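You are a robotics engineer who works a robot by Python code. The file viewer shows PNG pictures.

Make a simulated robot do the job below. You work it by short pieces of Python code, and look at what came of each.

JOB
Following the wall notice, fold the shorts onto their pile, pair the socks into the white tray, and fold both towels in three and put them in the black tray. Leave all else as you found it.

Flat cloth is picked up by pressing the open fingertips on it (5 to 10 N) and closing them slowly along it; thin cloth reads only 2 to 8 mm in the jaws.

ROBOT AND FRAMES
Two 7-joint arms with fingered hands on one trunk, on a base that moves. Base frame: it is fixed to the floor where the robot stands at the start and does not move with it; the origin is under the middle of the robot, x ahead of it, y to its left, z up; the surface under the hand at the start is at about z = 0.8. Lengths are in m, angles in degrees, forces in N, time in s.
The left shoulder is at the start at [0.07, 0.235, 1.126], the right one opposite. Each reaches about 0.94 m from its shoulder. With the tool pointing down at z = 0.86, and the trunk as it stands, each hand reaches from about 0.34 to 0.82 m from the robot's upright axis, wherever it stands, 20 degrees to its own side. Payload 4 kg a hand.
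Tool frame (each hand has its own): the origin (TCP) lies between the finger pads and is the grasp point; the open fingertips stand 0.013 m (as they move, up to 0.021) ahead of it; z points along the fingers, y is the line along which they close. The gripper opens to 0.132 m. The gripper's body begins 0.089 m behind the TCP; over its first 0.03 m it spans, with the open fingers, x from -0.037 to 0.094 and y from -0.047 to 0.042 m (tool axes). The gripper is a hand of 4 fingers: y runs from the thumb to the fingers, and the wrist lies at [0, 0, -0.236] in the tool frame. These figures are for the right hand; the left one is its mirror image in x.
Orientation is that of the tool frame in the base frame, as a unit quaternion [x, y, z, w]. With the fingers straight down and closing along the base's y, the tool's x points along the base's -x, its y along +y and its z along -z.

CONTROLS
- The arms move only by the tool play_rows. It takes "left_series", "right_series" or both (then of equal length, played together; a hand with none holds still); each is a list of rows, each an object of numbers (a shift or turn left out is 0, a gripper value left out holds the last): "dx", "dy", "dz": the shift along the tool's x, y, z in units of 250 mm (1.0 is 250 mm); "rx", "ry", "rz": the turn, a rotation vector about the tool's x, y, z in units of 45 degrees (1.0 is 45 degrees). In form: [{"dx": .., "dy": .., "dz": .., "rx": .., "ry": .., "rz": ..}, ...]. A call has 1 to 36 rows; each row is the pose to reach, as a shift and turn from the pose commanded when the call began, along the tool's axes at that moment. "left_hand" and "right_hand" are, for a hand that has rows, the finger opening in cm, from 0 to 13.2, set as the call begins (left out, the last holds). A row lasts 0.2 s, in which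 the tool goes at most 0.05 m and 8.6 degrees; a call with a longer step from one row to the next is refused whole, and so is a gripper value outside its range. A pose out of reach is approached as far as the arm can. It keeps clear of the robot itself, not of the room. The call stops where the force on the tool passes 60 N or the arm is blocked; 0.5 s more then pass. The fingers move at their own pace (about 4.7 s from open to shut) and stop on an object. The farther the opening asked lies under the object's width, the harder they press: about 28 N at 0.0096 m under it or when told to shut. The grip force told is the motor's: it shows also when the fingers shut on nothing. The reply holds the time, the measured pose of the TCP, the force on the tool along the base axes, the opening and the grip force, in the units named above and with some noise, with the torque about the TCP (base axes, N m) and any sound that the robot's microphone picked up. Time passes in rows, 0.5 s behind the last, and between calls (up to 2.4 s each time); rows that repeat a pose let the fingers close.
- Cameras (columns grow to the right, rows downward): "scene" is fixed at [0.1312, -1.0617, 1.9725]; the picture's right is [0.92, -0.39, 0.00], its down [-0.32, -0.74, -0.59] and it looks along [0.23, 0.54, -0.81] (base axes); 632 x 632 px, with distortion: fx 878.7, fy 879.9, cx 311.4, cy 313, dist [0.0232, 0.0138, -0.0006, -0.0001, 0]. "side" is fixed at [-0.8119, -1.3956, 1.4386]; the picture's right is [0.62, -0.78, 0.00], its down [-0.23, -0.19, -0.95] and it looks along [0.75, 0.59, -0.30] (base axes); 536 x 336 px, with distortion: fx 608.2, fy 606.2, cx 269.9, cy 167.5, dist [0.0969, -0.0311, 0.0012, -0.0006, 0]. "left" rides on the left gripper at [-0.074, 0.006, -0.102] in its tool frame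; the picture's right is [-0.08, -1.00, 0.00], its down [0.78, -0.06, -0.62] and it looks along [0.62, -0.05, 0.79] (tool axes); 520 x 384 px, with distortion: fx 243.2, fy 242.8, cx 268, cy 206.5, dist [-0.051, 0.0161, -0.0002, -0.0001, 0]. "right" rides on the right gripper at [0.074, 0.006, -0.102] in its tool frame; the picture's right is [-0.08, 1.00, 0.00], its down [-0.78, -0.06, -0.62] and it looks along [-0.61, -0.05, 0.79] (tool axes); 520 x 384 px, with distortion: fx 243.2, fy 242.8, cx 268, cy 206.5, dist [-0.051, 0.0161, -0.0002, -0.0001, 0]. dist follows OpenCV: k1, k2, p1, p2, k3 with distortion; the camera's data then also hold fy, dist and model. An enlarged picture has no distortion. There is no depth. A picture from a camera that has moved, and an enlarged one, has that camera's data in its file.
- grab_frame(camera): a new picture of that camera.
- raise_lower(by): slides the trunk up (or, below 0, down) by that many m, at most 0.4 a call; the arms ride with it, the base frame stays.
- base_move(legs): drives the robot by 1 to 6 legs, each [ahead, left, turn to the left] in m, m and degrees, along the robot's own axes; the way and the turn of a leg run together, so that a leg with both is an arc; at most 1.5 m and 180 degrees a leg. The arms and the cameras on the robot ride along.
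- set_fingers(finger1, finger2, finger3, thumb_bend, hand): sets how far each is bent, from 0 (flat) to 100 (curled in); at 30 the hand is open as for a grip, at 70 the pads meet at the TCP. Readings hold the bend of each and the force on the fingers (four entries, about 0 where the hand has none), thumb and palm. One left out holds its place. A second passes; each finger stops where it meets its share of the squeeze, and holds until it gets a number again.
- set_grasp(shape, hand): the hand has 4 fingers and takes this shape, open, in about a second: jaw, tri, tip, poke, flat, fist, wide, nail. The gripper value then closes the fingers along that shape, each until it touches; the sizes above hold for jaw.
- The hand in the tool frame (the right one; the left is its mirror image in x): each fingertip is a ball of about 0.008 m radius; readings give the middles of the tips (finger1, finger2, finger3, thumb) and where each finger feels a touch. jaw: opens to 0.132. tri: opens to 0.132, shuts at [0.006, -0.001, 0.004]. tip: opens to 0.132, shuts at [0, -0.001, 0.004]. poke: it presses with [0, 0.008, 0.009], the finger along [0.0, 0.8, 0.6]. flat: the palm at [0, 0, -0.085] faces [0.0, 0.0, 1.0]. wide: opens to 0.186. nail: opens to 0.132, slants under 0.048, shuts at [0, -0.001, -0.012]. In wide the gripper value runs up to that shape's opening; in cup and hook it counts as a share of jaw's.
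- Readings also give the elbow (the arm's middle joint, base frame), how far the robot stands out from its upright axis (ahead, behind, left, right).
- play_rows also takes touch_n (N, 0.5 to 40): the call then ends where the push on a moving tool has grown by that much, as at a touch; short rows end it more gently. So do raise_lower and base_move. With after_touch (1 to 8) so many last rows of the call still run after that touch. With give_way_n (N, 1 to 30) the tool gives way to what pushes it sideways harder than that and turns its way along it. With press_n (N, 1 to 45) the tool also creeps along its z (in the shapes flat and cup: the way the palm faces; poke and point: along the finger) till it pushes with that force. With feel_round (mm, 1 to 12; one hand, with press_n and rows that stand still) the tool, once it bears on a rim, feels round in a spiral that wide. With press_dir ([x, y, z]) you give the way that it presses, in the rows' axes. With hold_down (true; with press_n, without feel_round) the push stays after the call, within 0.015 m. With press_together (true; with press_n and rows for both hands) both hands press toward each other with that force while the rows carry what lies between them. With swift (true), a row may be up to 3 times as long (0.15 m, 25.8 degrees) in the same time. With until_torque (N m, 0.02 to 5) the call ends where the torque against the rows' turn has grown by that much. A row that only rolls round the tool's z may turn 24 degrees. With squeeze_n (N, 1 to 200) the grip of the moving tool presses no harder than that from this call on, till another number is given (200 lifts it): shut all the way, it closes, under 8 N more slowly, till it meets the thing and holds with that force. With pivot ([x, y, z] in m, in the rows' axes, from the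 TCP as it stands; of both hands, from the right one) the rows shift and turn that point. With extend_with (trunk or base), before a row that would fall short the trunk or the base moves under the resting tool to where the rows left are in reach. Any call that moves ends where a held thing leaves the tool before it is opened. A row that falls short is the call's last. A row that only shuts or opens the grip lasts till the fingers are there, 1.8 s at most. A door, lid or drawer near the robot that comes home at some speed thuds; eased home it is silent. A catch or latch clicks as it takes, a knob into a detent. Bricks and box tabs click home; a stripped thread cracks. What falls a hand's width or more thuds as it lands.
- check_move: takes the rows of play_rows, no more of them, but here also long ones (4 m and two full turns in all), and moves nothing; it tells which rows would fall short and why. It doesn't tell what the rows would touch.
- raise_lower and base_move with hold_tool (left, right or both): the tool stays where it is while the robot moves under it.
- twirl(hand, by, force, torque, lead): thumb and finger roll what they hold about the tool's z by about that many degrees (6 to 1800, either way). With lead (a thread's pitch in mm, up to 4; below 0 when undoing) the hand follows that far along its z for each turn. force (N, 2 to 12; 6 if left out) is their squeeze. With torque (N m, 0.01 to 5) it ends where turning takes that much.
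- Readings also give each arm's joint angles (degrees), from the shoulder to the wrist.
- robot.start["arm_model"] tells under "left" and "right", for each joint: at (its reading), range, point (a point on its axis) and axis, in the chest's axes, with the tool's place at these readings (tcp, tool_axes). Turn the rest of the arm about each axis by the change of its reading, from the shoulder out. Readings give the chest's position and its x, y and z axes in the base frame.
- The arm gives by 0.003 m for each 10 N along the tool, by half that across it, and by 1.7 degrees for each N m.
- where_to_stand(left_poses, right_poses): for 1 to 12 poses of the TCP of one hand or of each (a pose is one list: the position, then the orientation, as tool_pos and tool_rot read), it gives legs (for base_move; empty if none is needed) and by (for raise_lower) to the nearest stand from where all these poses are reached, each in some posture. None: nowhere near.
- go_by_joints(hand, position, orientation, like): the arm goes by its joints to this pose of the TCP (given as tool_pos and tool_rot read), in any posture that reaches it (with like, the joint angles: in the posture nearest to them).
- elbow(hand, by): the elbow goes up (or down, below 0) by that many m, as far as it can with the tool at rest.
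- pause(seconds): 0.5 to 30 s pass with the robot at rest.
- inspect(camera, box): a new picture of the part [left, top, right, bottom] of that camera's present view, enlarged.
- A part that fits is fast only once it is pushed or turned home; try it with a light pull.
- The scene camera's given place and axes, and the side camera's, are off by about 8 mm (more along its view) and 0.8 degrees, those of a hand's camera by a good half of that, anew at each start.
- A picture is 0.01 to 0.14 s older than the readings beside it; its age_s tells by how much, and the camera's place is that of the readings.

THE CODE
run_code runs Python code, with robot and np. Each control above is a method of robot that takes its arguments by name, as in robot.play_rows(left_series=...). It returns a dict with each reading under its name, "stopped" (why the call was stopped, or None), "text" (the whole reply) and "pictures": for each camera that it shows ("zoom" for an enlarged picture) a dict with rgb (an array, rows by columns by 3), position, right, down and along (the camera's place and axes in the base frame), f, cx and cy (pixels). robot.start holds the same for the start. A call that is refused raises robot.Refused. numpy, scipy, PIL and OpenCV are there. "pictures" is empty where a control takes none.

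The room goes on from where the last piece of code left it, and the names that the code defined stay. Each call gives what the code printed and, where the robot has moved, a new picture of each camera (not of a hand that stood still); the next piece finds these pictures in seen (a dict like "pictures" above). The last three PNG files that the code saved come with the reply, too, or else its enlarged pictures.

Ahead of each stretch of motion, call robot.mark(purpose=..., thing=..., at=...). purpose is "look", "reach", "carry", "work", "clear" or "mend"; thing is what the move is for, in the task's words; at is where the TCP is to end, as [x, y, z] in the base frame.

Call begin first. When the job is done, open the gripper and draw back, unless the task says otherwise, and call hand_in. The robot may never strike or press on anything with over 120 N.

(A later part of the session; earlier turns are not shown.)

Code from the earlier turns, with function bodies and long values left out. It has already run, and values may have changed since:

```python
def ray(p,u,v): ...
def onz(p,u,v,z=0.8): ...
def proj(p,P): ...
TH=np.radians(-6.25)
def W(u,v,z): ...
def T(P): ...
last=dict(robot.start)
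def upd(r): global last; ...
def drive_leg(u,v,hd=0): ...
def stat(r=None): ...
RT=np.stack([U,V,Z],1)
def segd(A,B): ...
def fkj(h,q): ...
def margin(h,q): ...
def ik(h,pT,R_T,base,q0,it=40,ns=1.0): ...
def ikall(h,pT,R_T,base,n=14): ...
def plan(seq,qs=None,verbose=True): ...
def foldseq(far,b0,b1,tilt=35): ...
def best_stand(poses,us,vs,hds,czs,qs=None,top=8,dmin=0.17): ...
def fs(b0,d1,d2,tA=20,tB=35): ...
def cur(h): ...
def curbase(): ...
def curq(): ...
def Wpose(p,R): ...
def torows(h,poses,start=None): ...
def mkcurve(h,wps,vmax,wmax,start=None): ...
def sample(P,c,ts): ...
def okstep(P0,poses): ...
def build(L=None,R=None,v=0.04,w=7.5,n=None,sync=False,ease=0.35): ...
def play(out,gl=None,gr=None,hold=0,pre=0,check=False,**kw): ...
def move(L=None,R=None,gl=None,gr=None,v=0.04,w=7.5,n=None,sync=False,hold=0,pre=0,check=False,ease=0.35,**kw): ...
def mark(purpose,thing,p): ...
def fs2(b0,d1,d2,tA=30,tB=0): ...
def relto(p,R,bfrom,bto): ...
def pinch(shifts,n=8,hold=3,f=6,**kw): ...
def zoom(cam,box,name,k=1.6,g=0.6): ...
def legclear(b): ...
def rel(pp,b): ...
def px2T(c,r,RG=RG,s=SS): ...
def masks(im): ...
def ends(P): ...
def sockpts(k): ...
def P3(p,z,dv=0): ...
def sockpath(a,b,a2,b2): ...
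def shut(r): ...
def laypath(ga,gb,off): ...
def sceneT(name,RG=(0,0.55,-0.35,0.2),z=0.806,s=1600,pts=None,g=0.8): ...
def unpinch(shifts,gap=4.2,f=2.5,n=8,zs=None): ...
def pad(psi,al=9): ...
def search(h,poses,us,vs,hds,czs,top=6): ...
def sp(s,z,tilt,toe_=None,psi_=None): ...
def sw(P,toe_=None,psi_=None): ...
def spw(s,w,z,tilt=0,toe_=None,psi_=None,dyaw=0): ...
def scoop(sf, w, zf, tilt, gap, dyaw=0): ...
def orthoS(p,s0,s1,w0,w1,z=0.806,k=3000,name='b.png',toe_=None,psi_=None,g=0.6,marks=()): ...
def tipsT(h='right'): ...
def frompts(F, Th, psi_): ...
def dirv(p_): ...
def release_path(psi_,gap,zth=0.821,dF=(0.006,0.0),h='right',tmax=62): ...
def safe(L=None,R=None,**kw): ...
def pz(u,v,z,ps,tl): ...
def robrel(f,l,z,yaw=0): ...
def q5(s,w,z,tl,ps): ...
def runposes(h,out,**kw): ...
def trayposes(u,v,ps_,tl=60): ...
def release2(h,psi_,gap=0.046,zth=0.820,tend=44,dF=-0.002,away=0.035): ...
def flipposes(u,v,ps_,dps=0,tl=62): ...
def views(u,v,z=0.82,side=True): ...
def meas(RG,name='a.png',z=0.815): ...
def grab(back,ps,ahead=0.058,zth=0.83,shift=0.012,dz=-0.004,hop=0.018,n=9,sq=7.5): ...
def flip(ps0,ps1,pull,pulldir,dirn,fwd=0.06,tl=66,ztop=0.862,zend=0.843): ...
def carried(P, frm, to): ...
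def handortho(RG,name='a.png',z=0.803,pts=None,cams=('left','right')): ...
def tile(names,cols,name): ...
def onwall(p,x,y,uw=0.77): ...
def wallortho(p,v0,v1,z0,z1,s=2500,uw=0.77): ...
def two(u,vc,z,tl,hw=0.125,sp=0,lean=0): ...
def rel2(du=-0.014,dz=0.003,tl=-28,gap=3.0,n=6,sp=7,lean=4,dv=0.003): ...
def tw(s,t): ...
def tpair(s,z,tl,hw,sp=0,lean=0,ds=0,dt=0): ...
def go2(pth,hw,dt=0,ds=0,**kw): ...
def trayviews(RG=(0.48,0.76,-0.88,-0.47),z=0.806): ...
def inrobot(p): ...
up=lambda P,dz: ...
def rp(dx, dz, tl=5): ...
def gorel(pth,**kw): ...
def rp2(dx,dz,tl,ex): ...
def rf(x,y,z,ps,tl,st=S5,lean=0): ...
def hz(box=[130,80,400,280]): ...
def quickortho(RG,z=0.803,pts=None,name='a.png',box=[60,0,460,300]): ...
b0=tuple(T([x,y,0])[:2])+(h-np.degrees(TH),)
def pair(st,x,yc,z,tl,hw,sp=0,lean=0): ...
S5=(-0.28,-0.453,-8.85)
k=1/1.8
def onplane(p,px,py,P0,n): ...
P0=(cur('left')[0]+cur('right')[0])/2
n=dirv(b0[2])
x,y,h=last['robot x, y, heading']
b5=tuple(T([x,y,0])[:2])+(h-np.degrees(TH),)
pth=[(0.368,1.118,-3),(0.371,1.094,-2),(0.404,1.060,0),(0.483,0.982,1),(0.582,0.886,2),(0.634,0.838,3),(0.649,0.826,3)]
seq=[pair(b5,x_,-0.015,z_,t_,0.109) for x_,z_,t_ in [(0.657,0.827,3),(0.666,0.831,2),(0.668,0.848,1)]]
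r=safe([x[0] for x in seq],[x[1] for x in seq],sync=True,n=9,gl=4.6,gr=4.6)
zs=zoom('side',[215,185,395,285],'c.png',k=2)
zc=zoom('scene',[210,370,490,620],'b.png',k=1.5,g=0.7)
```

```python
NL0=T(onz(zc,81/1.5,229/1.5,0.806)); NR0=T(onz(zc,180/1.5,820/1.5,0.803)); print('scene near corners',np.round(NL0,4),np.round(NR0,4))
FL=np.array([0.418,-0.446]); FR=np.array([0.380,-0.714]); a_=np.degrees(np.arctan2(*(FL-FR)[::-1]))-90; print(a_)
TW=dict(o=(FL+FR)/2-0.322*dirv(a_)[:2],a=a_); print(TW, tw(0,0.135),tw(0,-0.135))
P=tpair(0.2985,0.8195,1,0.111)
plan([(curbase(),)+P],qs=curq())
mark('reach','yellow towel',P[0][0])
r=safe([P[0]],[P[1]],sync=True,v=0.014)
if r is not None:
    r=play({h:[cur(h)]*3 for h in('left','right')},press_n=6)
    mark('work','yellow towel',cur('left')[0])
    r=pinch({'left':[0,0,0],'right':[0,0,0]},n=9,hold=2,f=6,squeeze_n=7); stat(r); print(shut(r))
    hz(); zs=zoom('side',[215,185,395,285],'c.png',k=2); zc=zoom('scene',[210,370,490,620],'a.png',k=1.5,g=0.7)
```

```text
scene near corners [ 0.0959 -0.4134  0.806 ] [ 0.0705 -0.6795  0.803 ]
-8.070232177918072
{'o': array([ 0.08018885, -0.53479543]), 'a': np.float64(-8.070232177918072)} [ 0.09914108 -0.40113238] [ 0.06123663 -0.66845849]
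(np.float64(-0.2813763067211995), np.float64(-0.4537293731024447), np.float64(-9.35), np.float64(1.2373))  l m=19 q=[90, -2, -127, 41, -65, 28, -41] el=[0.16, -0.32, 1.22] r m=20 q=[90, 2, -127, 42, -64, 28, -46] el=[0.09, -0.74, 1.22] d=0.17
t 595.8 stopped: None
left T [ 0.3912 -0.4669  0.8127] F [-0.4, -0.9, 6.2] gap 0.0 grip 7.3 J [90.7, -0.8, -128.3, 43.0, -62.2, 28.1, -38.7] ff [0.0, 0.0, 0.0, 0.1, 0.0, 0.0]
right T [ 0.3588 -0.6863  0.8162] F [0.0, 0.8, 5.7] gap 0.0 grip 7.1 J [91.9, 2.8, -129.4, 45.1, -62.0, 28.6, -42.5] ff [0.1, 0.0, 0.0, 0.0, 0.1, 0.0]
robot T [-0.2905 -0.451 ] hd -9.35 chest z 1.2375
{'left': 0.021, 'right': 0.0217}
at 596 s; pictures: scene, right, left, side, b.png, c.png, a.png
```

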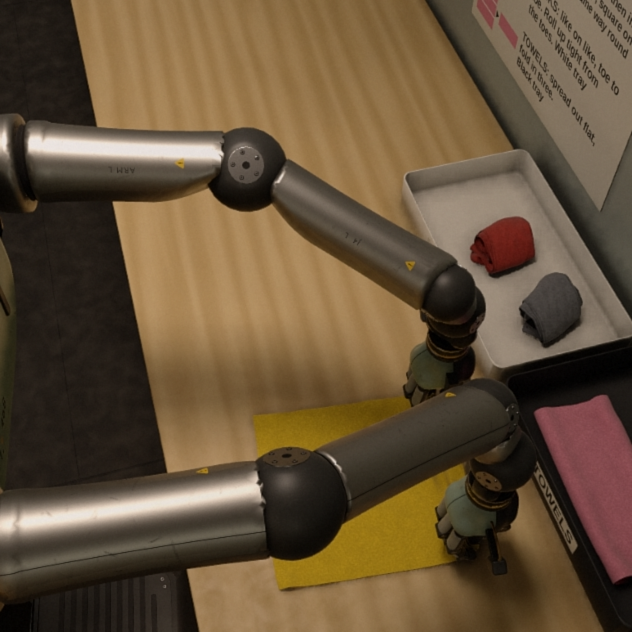

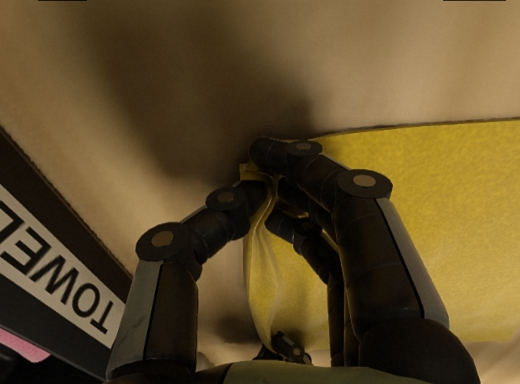

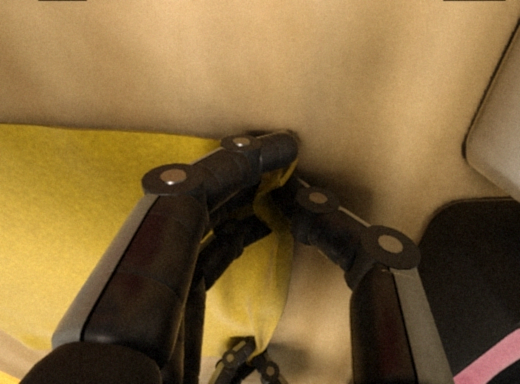

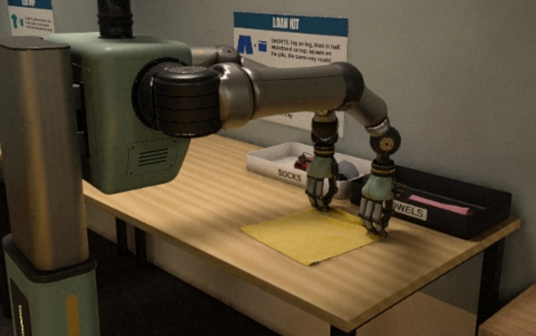

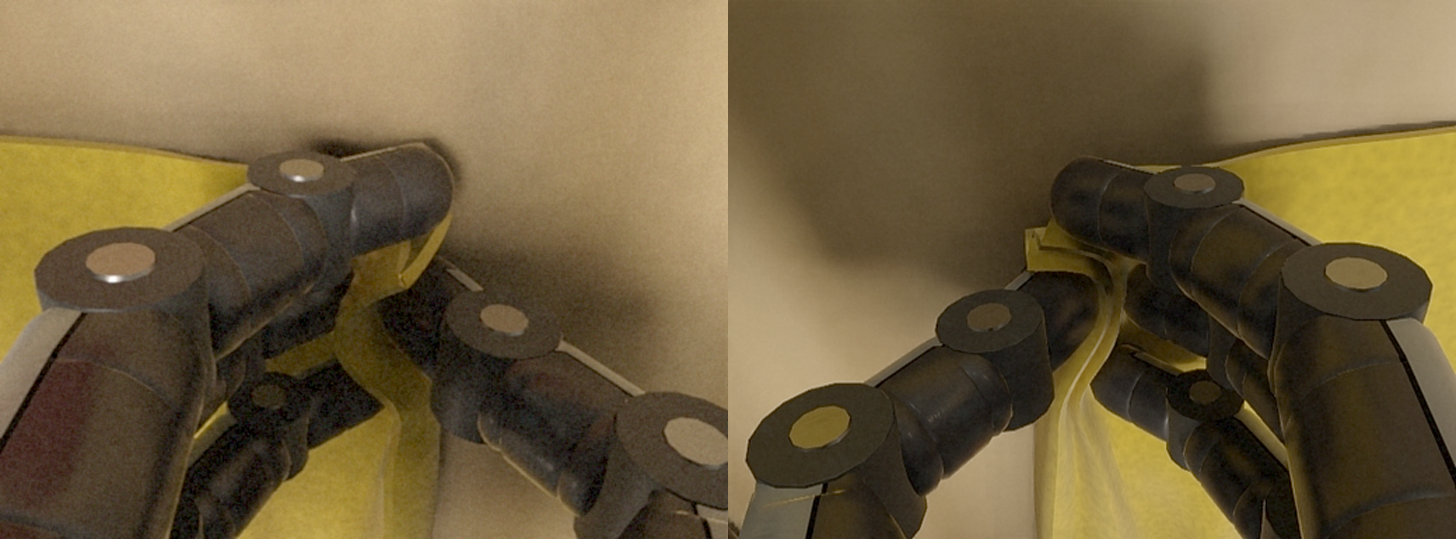

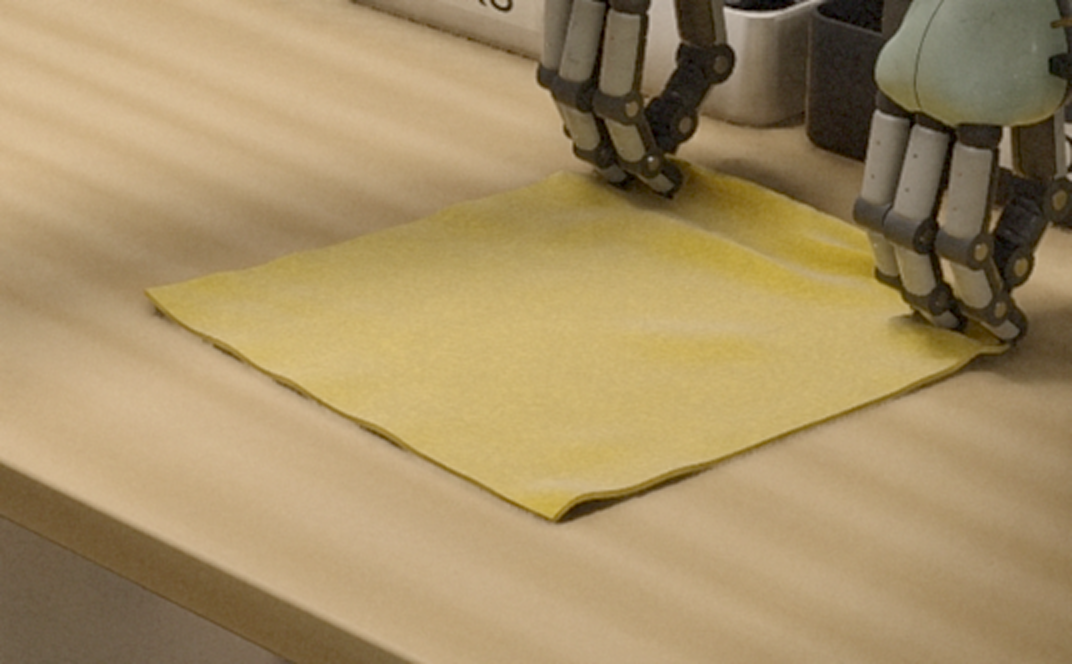

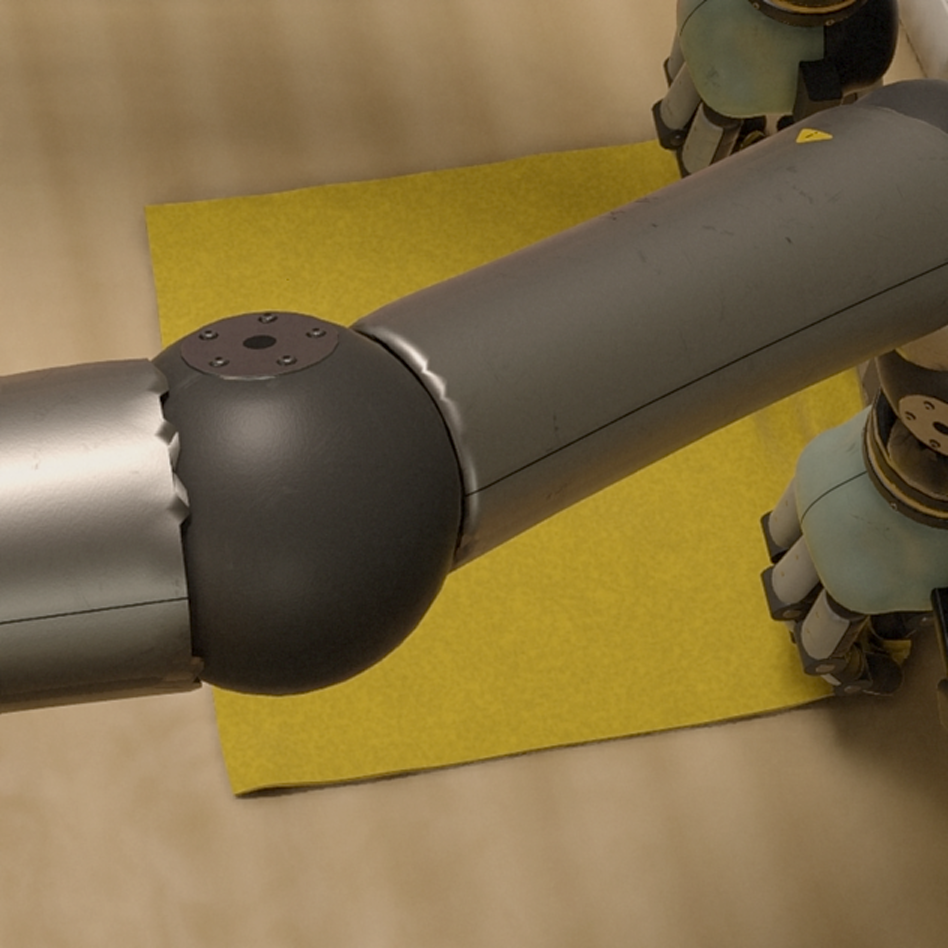

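```python
NL1=T(onz(zc,145/1.5,206/1.5,0.806)); NR1=T(onz(zc,235/1.5,795/1.5,0.803)); print(np.round(NL1-NL0,4),np.round(NR1-NR0,4))
NL=np.array([0.098,-0.408])+(NL1-NL0)[:2]; NR=np.array([0.065,-0.675])+(NR1-NR0)[:2]
mid=(cur('left')[0]+cur('right')[0])[:2]/2; o=(NL+NR)/2
a_near=np.degrees(np.arctan2(*(NL-NR)[::-1]))-90; a_mid=np.degrees(np.arctan2(*(mid-o)[::-1])); print(a_near,a_mid,np.linalg.norm(mid-o))
TW=dict(o=o,a=(a_near+a_mid)/2); print(TW)
dt0=(mid-o)@dirv(TW['a']+90)[:2]; print('dt',dt0)
pth=[(0.262,0.830,-2,0,0),(0.248,0.853,-12,0,0),(0.215,0.866,-24,2,1),(0.177,0.857,-36,4,2),(0.152,0.836,-45,5,3)]
plan([(curbase(),)+tpair(s,z,tl,0.109,sp,ln) for s,z,tl,sp,ln in pth],qs=curq())
mark('work','yellow towel',tpair(0.152,0.836,-45,0.109,5,3)[0][0])
r=go2(pth,0.109,v=0.025); stat(r); print(shut(r))
hz([60,30,460,330]); zs=zoom('side',[215,185,395,285],'c.png',k=2); zc=zoom('scene',[210,370,490,620],'a.png',k=1.5,g=0.7)
```

```text
[ 0.0302  0.0031 -0.    ] [0.0234 0.0033 0.    ]
-8.482478638162647 -8.172099506281572 0.269470406978885
{'o': array([ 0.10826764, -0.53829747]), 'a': np.float64(-8.32728907222211)}
dt 0.0007298782687867066
(np.float64(-0.2829109379784737), np.float64(-0.4534950508794337), np.float64(-9.35), np.float64(1.2375))  l m=20 q=[93, 4, -123, 52, -64, 20, -36] el=[0.16, -0.29, 1.24] r m=21 q=[93, 8, -123, 54, -63, 20, -41] el=[0.08, -0.77, 1.24] d=0.19
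(np.float64(-0.2829109379784737), np.float64(-0.4534950508794337), np.float64(-9.35), np.float64(1.2375))  l m=23 q=[97, 14, -118, 75, -61, 2, -26] el=[0.17, -0.23, 1.26] r m=24 q=[97, 18, -118, 77, -60, 2, -31] el=[0.06, -0.83, 1.26] d=0.22
(np.float64(-0.2829109379784737), np.float64(-0.4534950508794337), np.float64(-9.35), np.float64(1.2375))  l m=26 q=[98, 22, -116, 97, -58, -18, -18] el=[0.17, -0.18, 1.27] r m=28 q=[97, 29, -115, 98, -56, -18, -25] el=[0.04, -0.89, 1.26] d=0.22
(np.float64(-0.2829109379784737), np.float64(-0.4534950508794337), np.float64(-9.35), np.float64(1.2375))  l m=28 q=[92, 28, -115, 111, -56, -41, -15] el=[0.16, -0.15, 1.24] r m=31 q=[90, 37, -113, 113, -51, -41, -28] el=[0.01, -0.93, 1.23] d=0.22
(np.float64(-0.2829109379784737), np.float64(-0.4534950508794337), np.float64(-9.35), np.float64(1.2375))  l m=27 q=[82, 33, -114, 117, -45, -61, -26] el=[0.15, -0.12, 1.18] r m=25 q=[79, 44, -112, 119, -30, -58, -48] el=[-0.03, -0.95, 1.17] d=0.22
t 598.6 stopped: None
left T [ 0.2746 -0.4521  0.8343] F [0.9, -1.6, 0.5] gap 0.0 grip 7.0 J [91.8, 25.7, -125.8, 117.1, -44.1, -57.7, -14.7] ff [0.0, 0.0, 0.0, 0.0, 0.0, 0.0]
right T [ 0.2433 -0.6682  0.8331] F [0.4, 0.3, 0.9] gap 0.0 grip 6.7 J [90.4, 37.8, -127.5, 119.8, -26.7, -57.1, -37.3] ff [0.1, 0.1, 0.0, 0.0, 0.1, 0.0]
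robot T [-0.2905 -0.451 ] hd -9.35 chest z 1.2394
{'left': 0.0192, 'right': 0.0217}
at 599 s; pictures: scene, right, left, side, b.png, c.png, a.png
```

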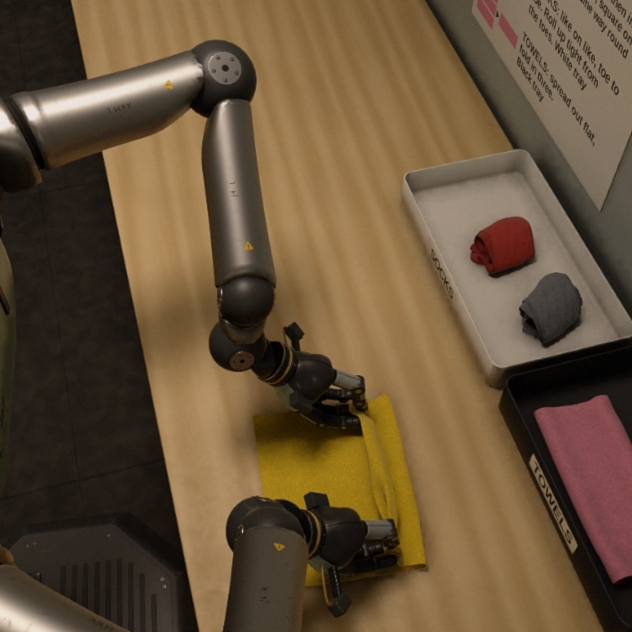

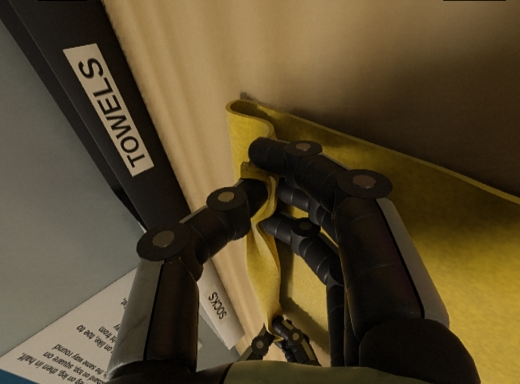

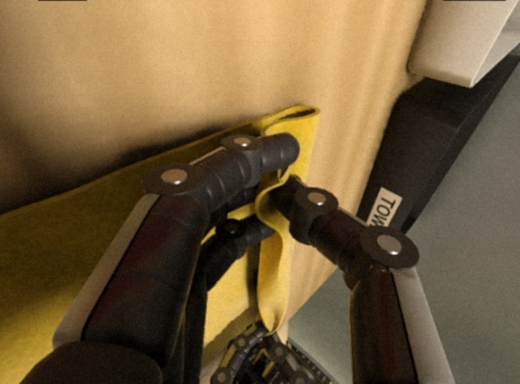

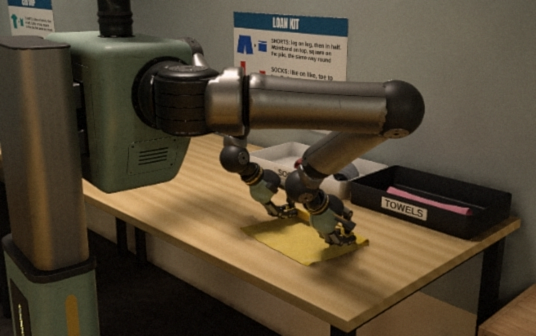

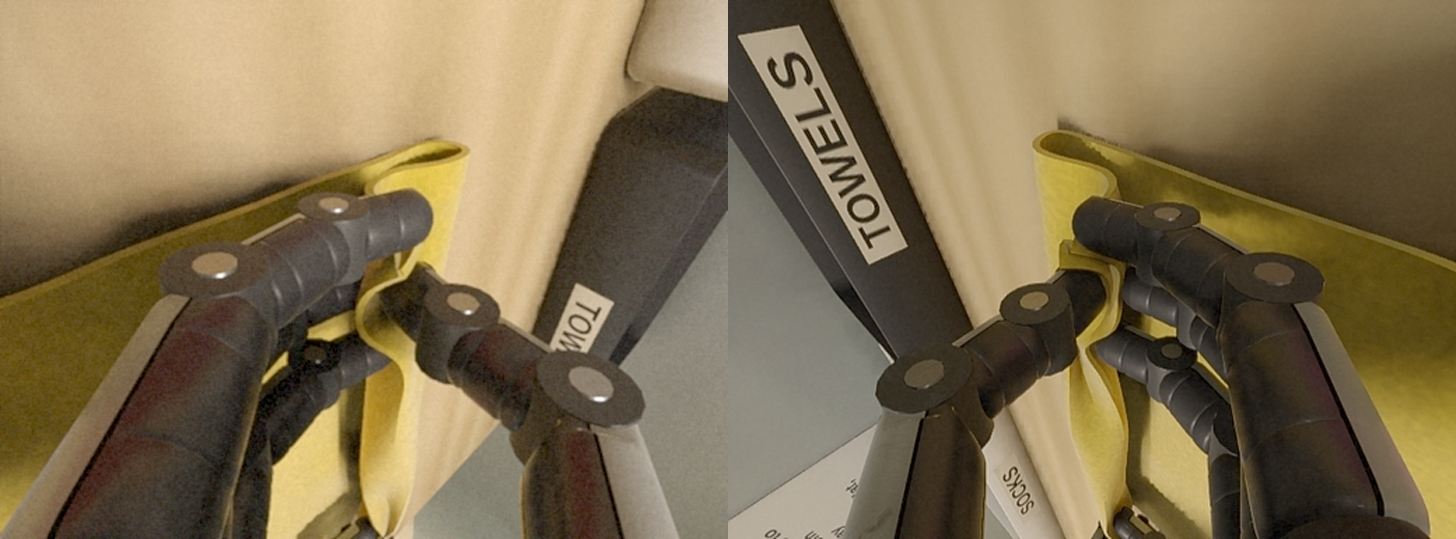

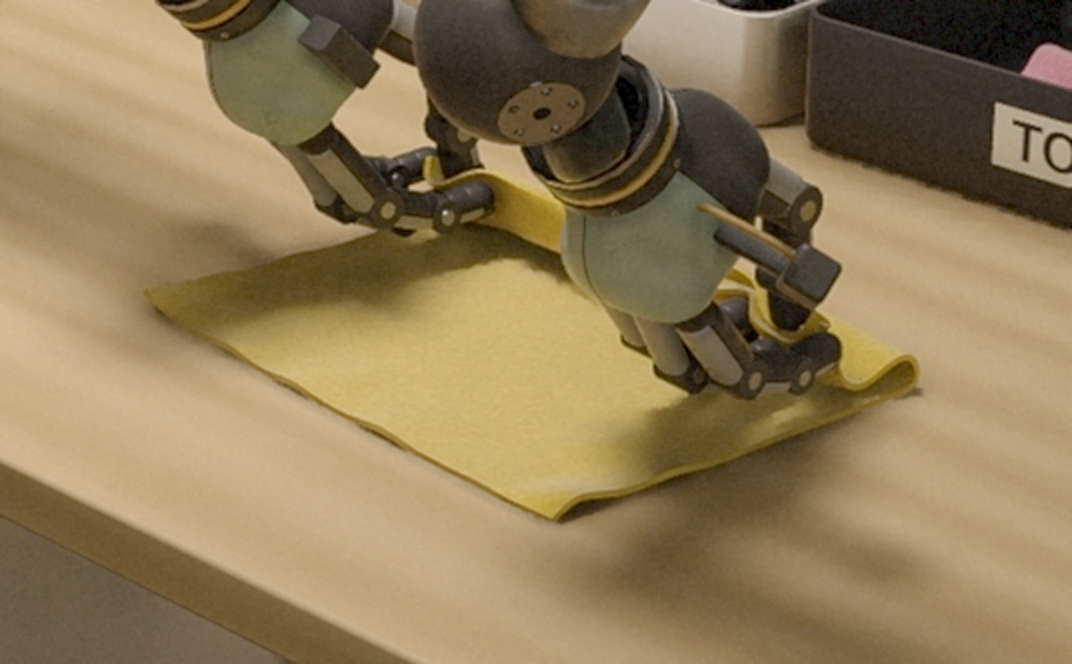

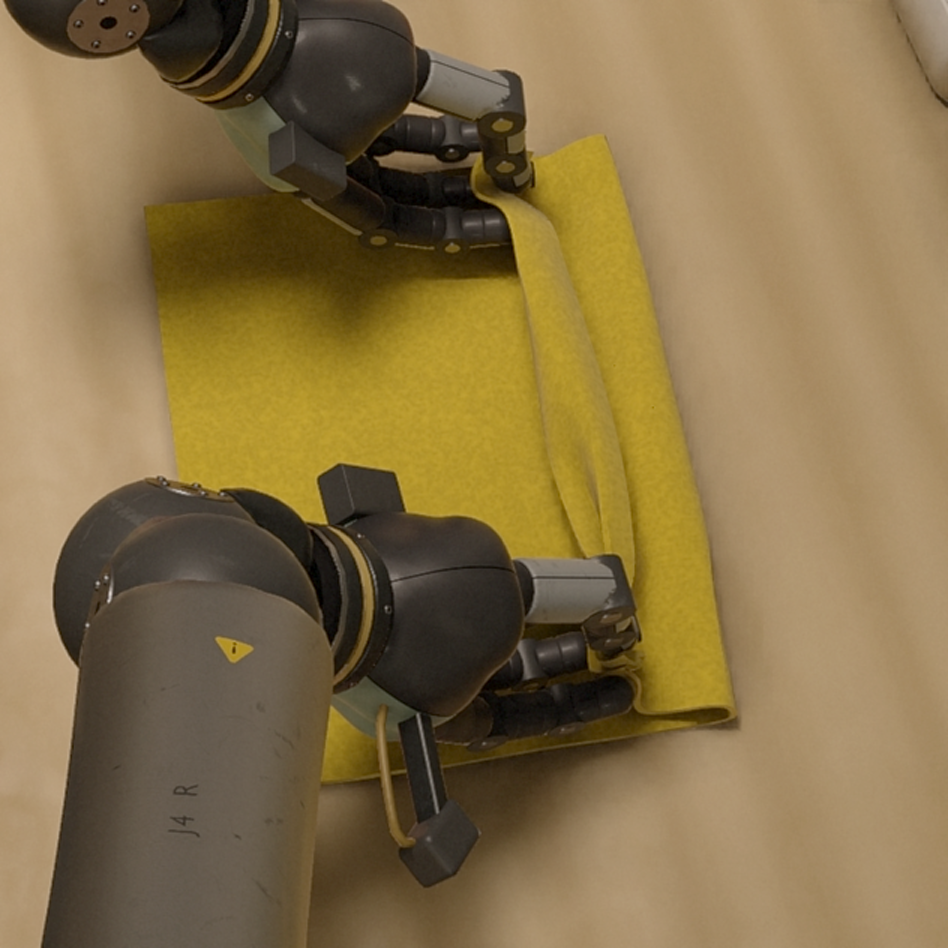

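```python
offL=np.array([0.098,-0.408])-NL0[:2]; offR=np.array([0.065,-0.675])-NR0[:2]
def st_(p2): d=np.array(p2[:2])-TW['o']; return np.round([d@dirv(TW['a'])[:2],d@dirv(TW['a']+90)[:2]],4)
def sc(px,py,z,side,k=1.5): return st_(T(onz(zc,px/k,py/k,z))[:2]+(offL if side=='L' else offR))
print('hinge scene',sc(604,135,0.812,'L'),sc(736,714,0.810,'R'),'near',sc(145,206,0.806,'L'))
k=1/1.4; Wz=z_left['rgb'].shape[1]*1.4
print('hinge hand',st_(T(onz(z_left,468*k,149*k,0.81))),st_(T(onz(z_right,(1034-Wz)*k,143*k,0.81))))
print('hands',st_(cur('left')[0]),st_(cur('right')[0]))
```

```text
hinge scene [0.2094 0.1375] [ 0.2016 -0.1342] near [0.0004 0.1349]
hinge hand [0.2228 0.1318] [ 0.2094 -0.1357]
hands [0.152  0.1094] [ 0.1524 -0.109 ]
at 599 s; pictures: none, as the robot has not moved
```

```python
mark('clear','yellow towel',tpair(0.108,0.834,-14,0.109,2,0)[0][0])
r=go2([(0.142,0.834,-34,4,2),(0.128,0.832,-22,3,1),(0.108,0.833,-14,2,0)],0.109,v=0.008,gl=3,gr=3); stat(r)
hz([60,30,460,330]); zs=zoom('side',[215,185,395,285],'c.png',k=2); zc=zoom('scene',[210,370,490,620],'a.png',k=1.5,g=0.7)
```

```text
t 600.5 stopped: None
left T [ 0.2305 -0.4459  0.8335] F [0.6, -0.3, 0.5] gap 0.0288 grip 0.0 J [94.9, 23.2, -114.9, 109.0, -64.9, -17.3, -7.3] ff [0.0, 0.1, 0.1, 0.0, 0.0, 0.0]
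right T [ 0.199  -0.6616  0.833 ] F [0.4, -0.2, 0.7] gap 0.0308 grip 0.0 J [93.8, 31.1, -113.9, 111.2, -64.5, -18.4, -15.0] ff [0.0, 0.0, 0.0, 0.0, 0.1, 0.0]
robot T [-0.2905 -0.451 ] hd -9.35 chest z 1.2394
at 601 s; pictures: scene, right, left, side, b.png, c.png, a.png
```

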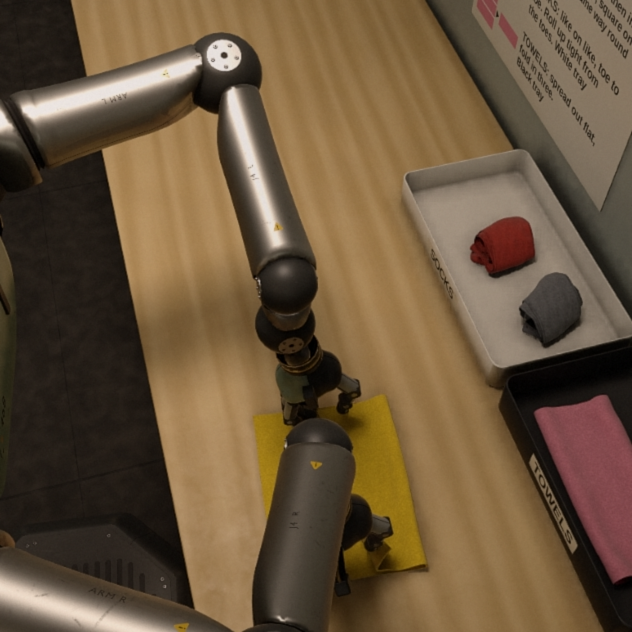

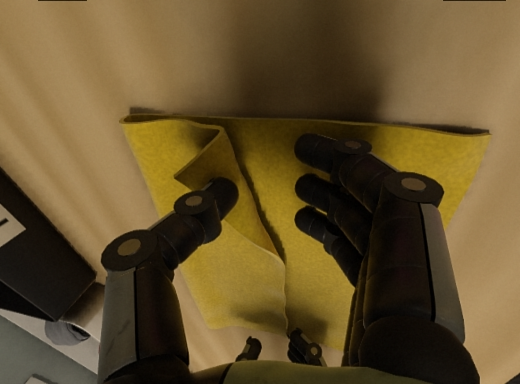

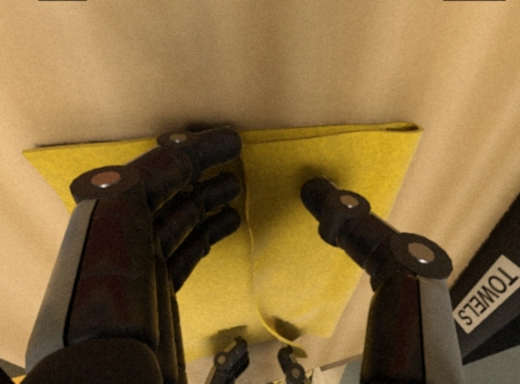

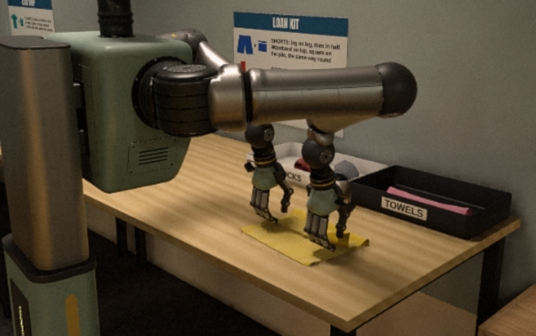

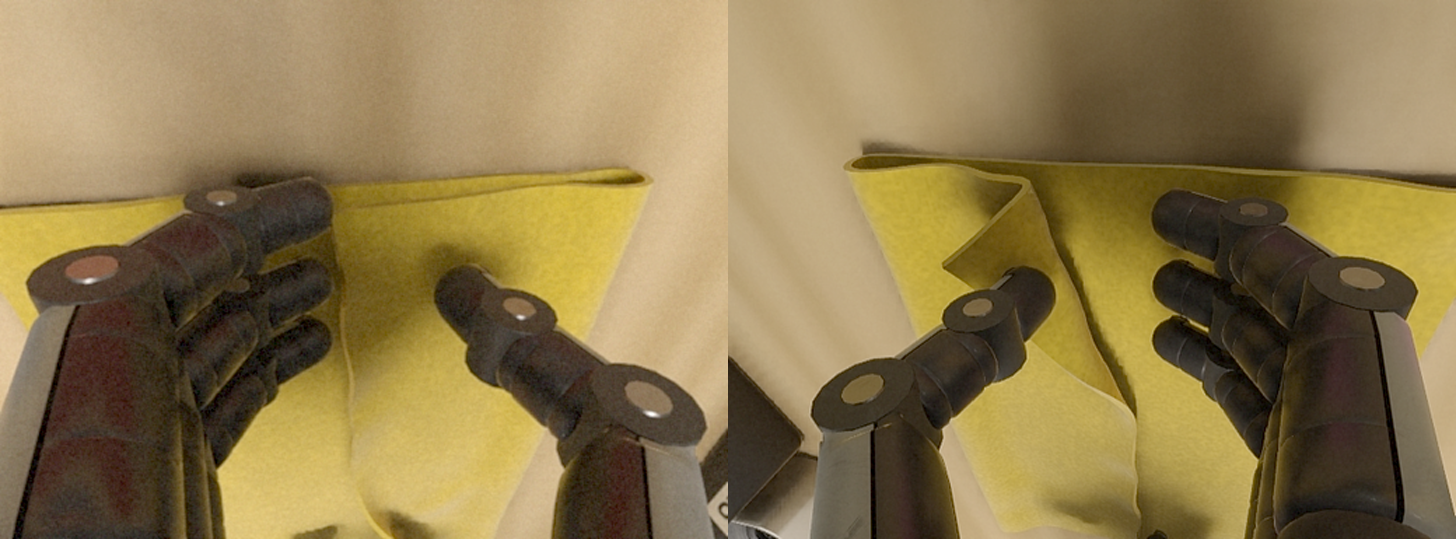

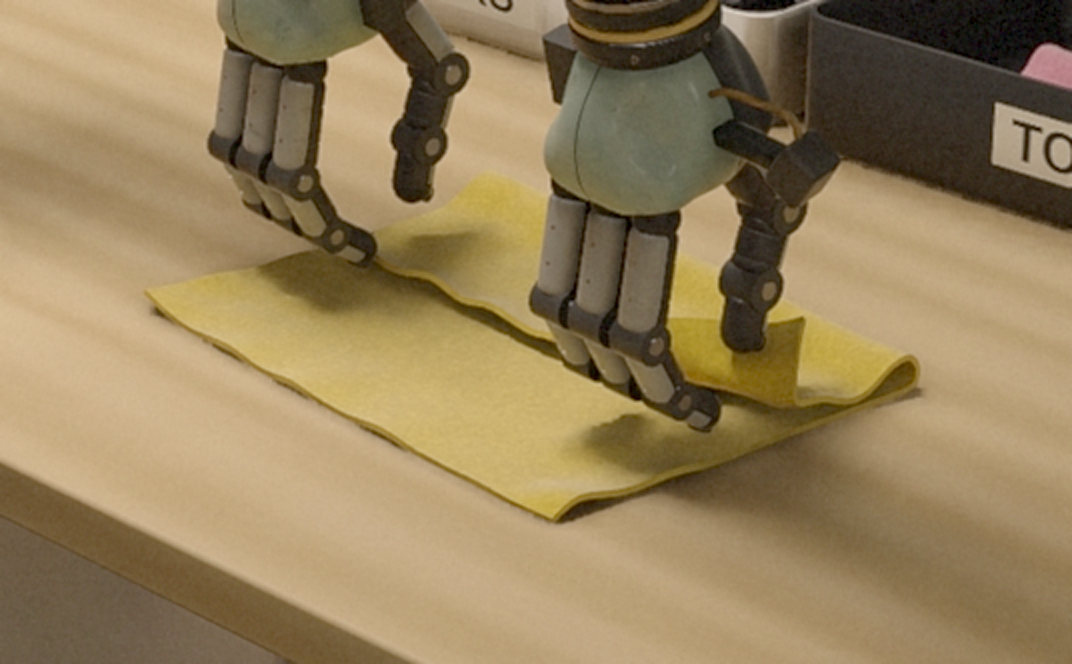

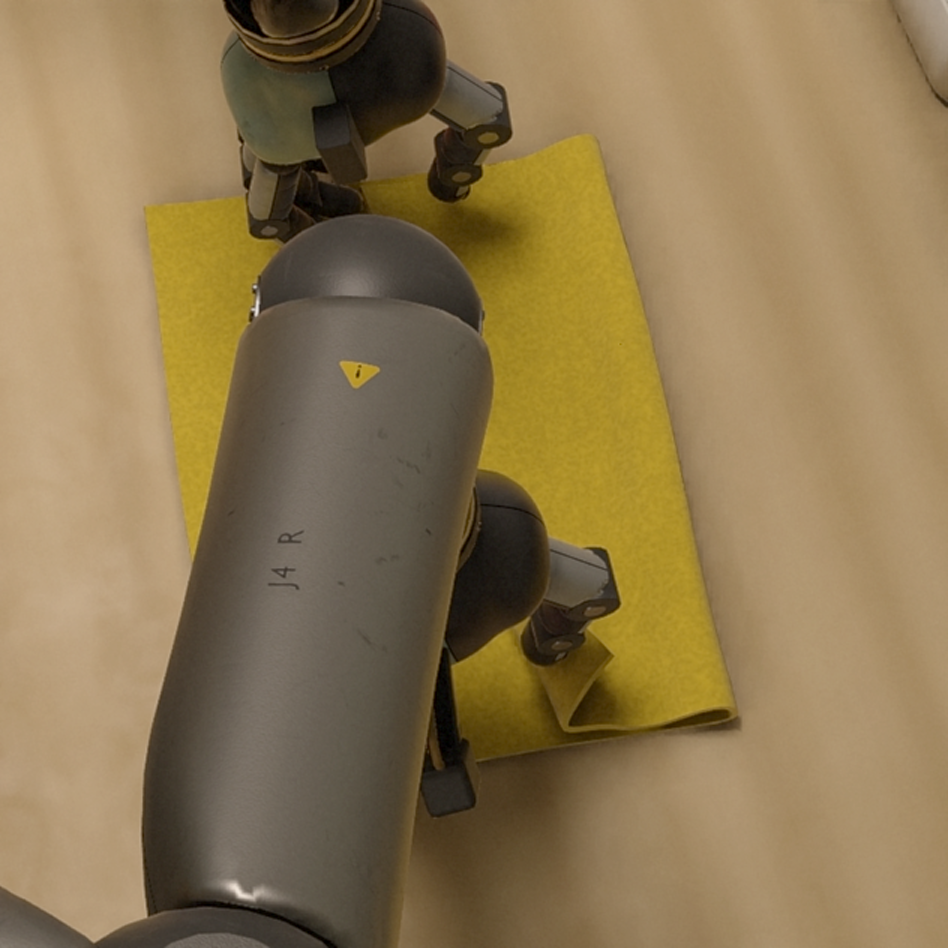

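```python
pL=[(0.105,0.845,-12,2,0),(0.112,0.858,-9,1,0),(0.135,0.866,-5,0,0),(0.168,0.864,0,0,0),(0.194,0.85,4,0,0)]
pR=[(0.080,0.838,-12,2,0),(0.074,0.856,-9,1,0),(0.105,0.872,-5,0,0),(0.155,0.868,0,0,0),(0.190,0.85,4,0,0)]
Ls=[tpair(s,z,tl,0.108,sp,ln)[0] for s,z,tl,sp,ln in pL]; Rs=[tpair(s,z,tl,0.108,sp,ln)[1] for s,z,tl,sp,ln in pR]
mark('reach','yellow towel',Ls[-1][0]-[0,0,0.03])
r=safe(Ls,Rs,sync=True,v=0.022); stat(r)
quickortho((0.05,0.40,-0.74,-0.36),z=0.809,box=[0,0,520,384]); zs=zoom('side',[215,185,395,285],'c.png',k=2); hz([60,30,460,330])
```

```text
t 602.6 stopped: None
left T [ 0.3168 -0.4598  0.8492] F [0.4, 0.0, 0.5] gap 0.0288 grip 0.0 J [95.3, 10.7, -115.9, 68.8, -70.5, 17.0, -30.4] ff [0.0, 0.0, 0.1, 0.0, 0.1, 0.0]
right T [ 0.2809 -0.6726  0.8491] F [-0.1, 0.1, 0.6] gap 0.0308 grip 0.0 J [94.7, 16.8, -113.9, 72.3, -72.1, 14.1, -34.3] ff [0.1, 0.0, 0.0, 0.0, 0.0, 0.1]
robot T [-0.2905 -0.451 ] hd -9.35 chest z 1.2389
at 603 s; pictures: scene, right, left, side, a.png, c.png, b.png
```

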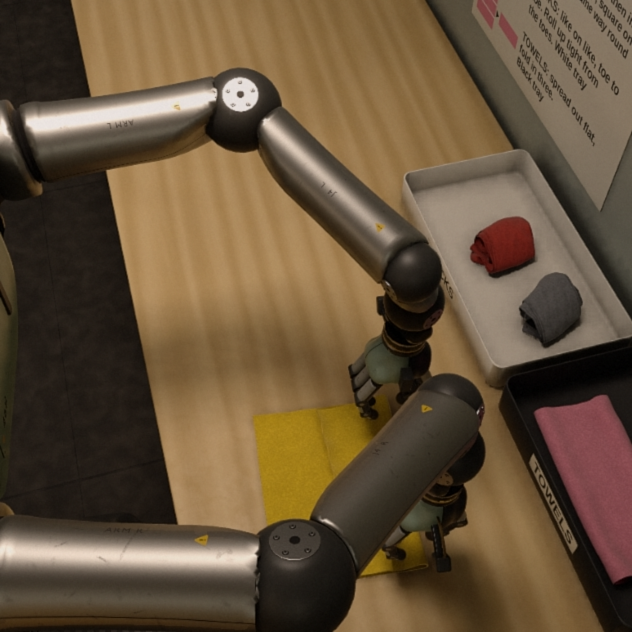

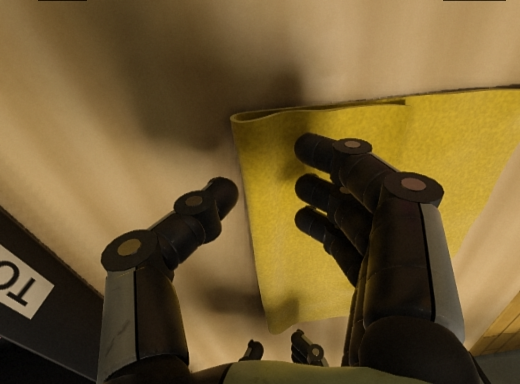

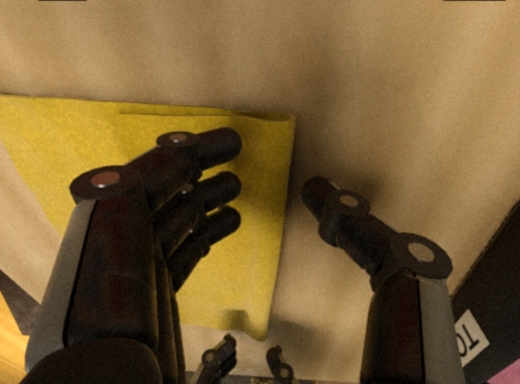

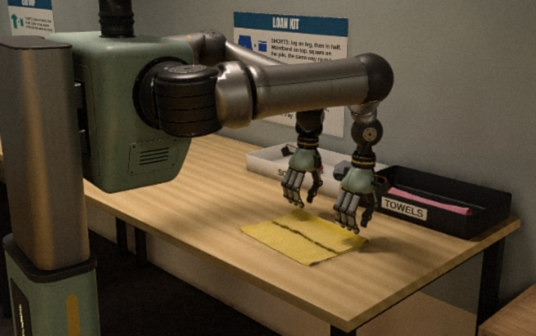

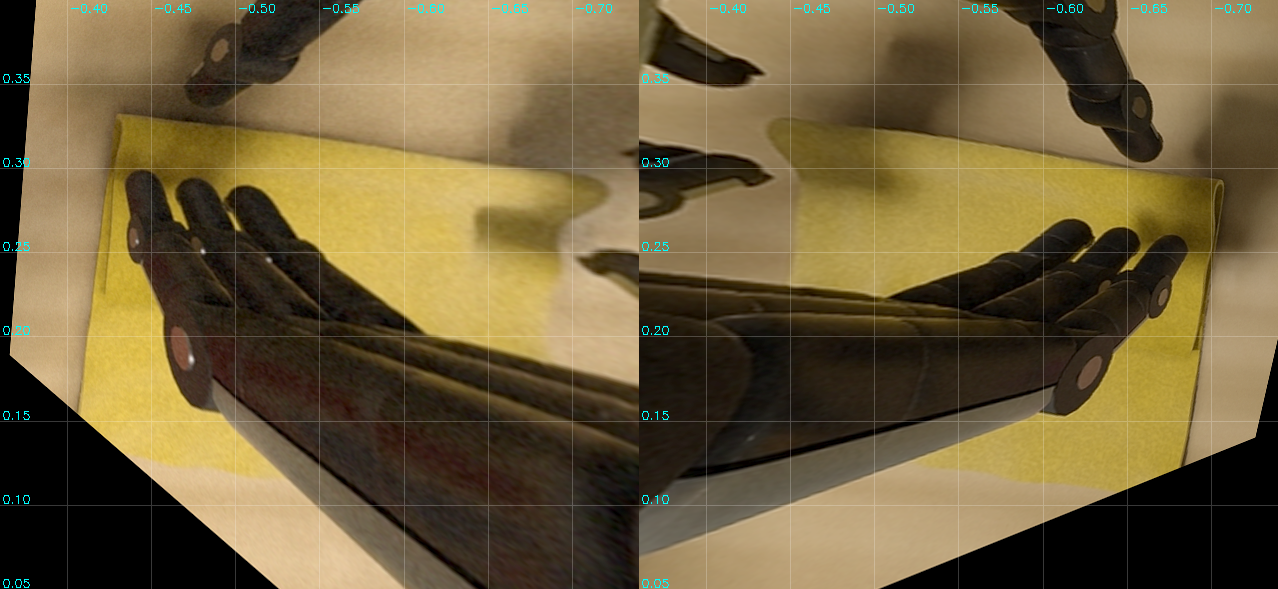

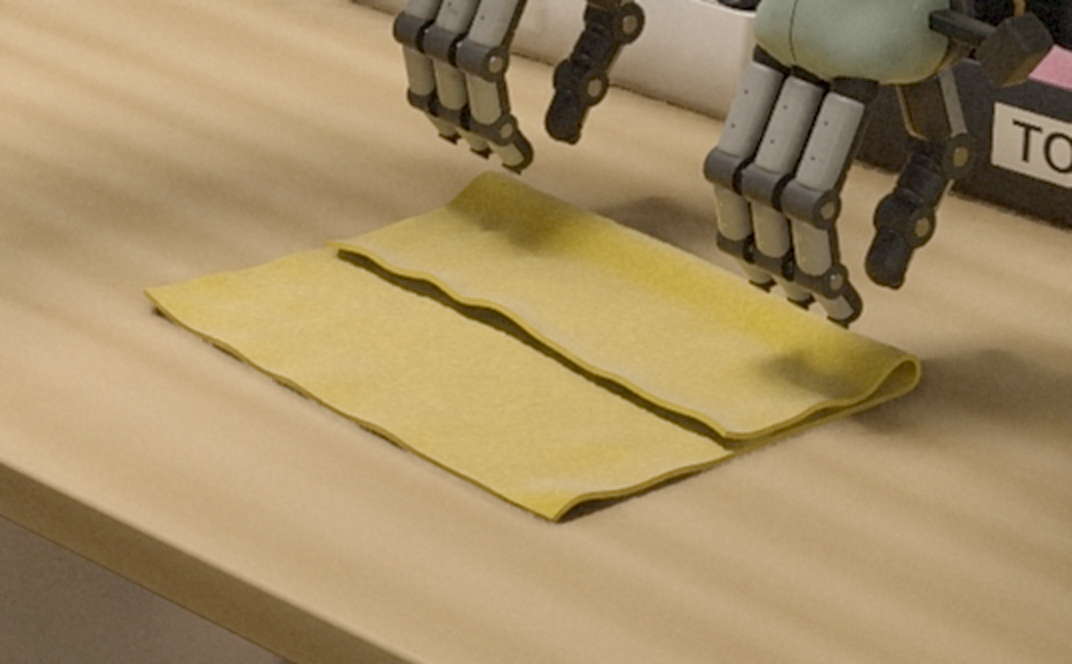

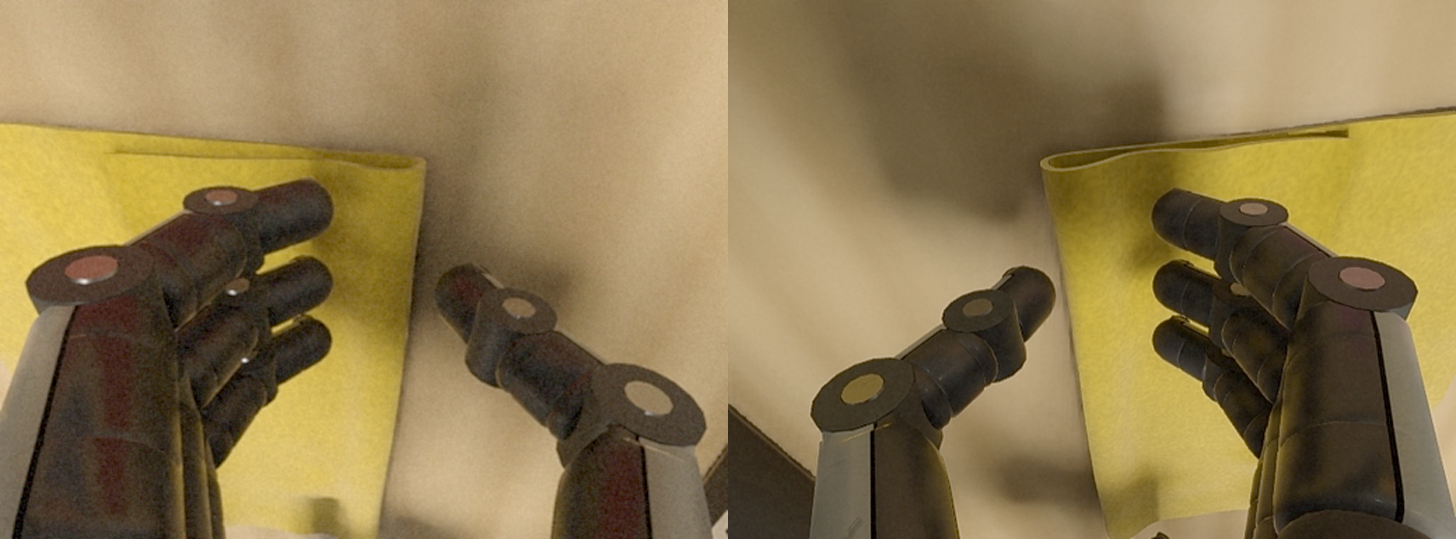

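```python
P=tpair(0.1925,0.8215,4,0.108)
mark('reach','yellow towel',P[0][0])
r=safe([P[0]],[P[1]],sync=True,v=0.014)
if r is not None:
    r=play({h:[cur(h)]*3 for h in('left','right')},press_n=6)
    mark('work','yellow towel',cur('left')[0])
    r=pinch({'left':[0,0,0],'right':[0,0,0]},n=6,hold=2,f=6,squeeze_n=7); stat(r); print(shut(r))
    hz(); zs=zoom('side',[215,185,395,285],'c.png',k=2); zc=zoom('scene',[210,370,490,620],'a.png',k=1.5,g=0.7)
```

```text
t 608.0 stopped: None
left T [ 0.313 -0.46   0.815] F [-1.3, -0.7, 5.7] gap 0.0006 grip 7.2 J [91.7, 10.4, -116.7, 67.4, -67.6, 14.8, -30.9] ff [0.0, 0.0, 0.0, 0.0, 0.0, 0.1]
right T [ 0.2834 -0.6728  0.8176] F [-0.3, -0.1, 6.7] gap 0.0 grip 6.8 J [91.4, 15.2, -115.2, 68.6, -69.6, 13.0, -36.2] ff [0.0, 0.0, 0.1, 0.0, 0.1, 0.0]
robot T [-0.2905 -0.451 ] hd -9.35 chest z 1.2389
{'left': 0.0204, 'right': 0.0185}
at 608 s; pictures: scene, right, left, side, b.png, c.png, a.png
```

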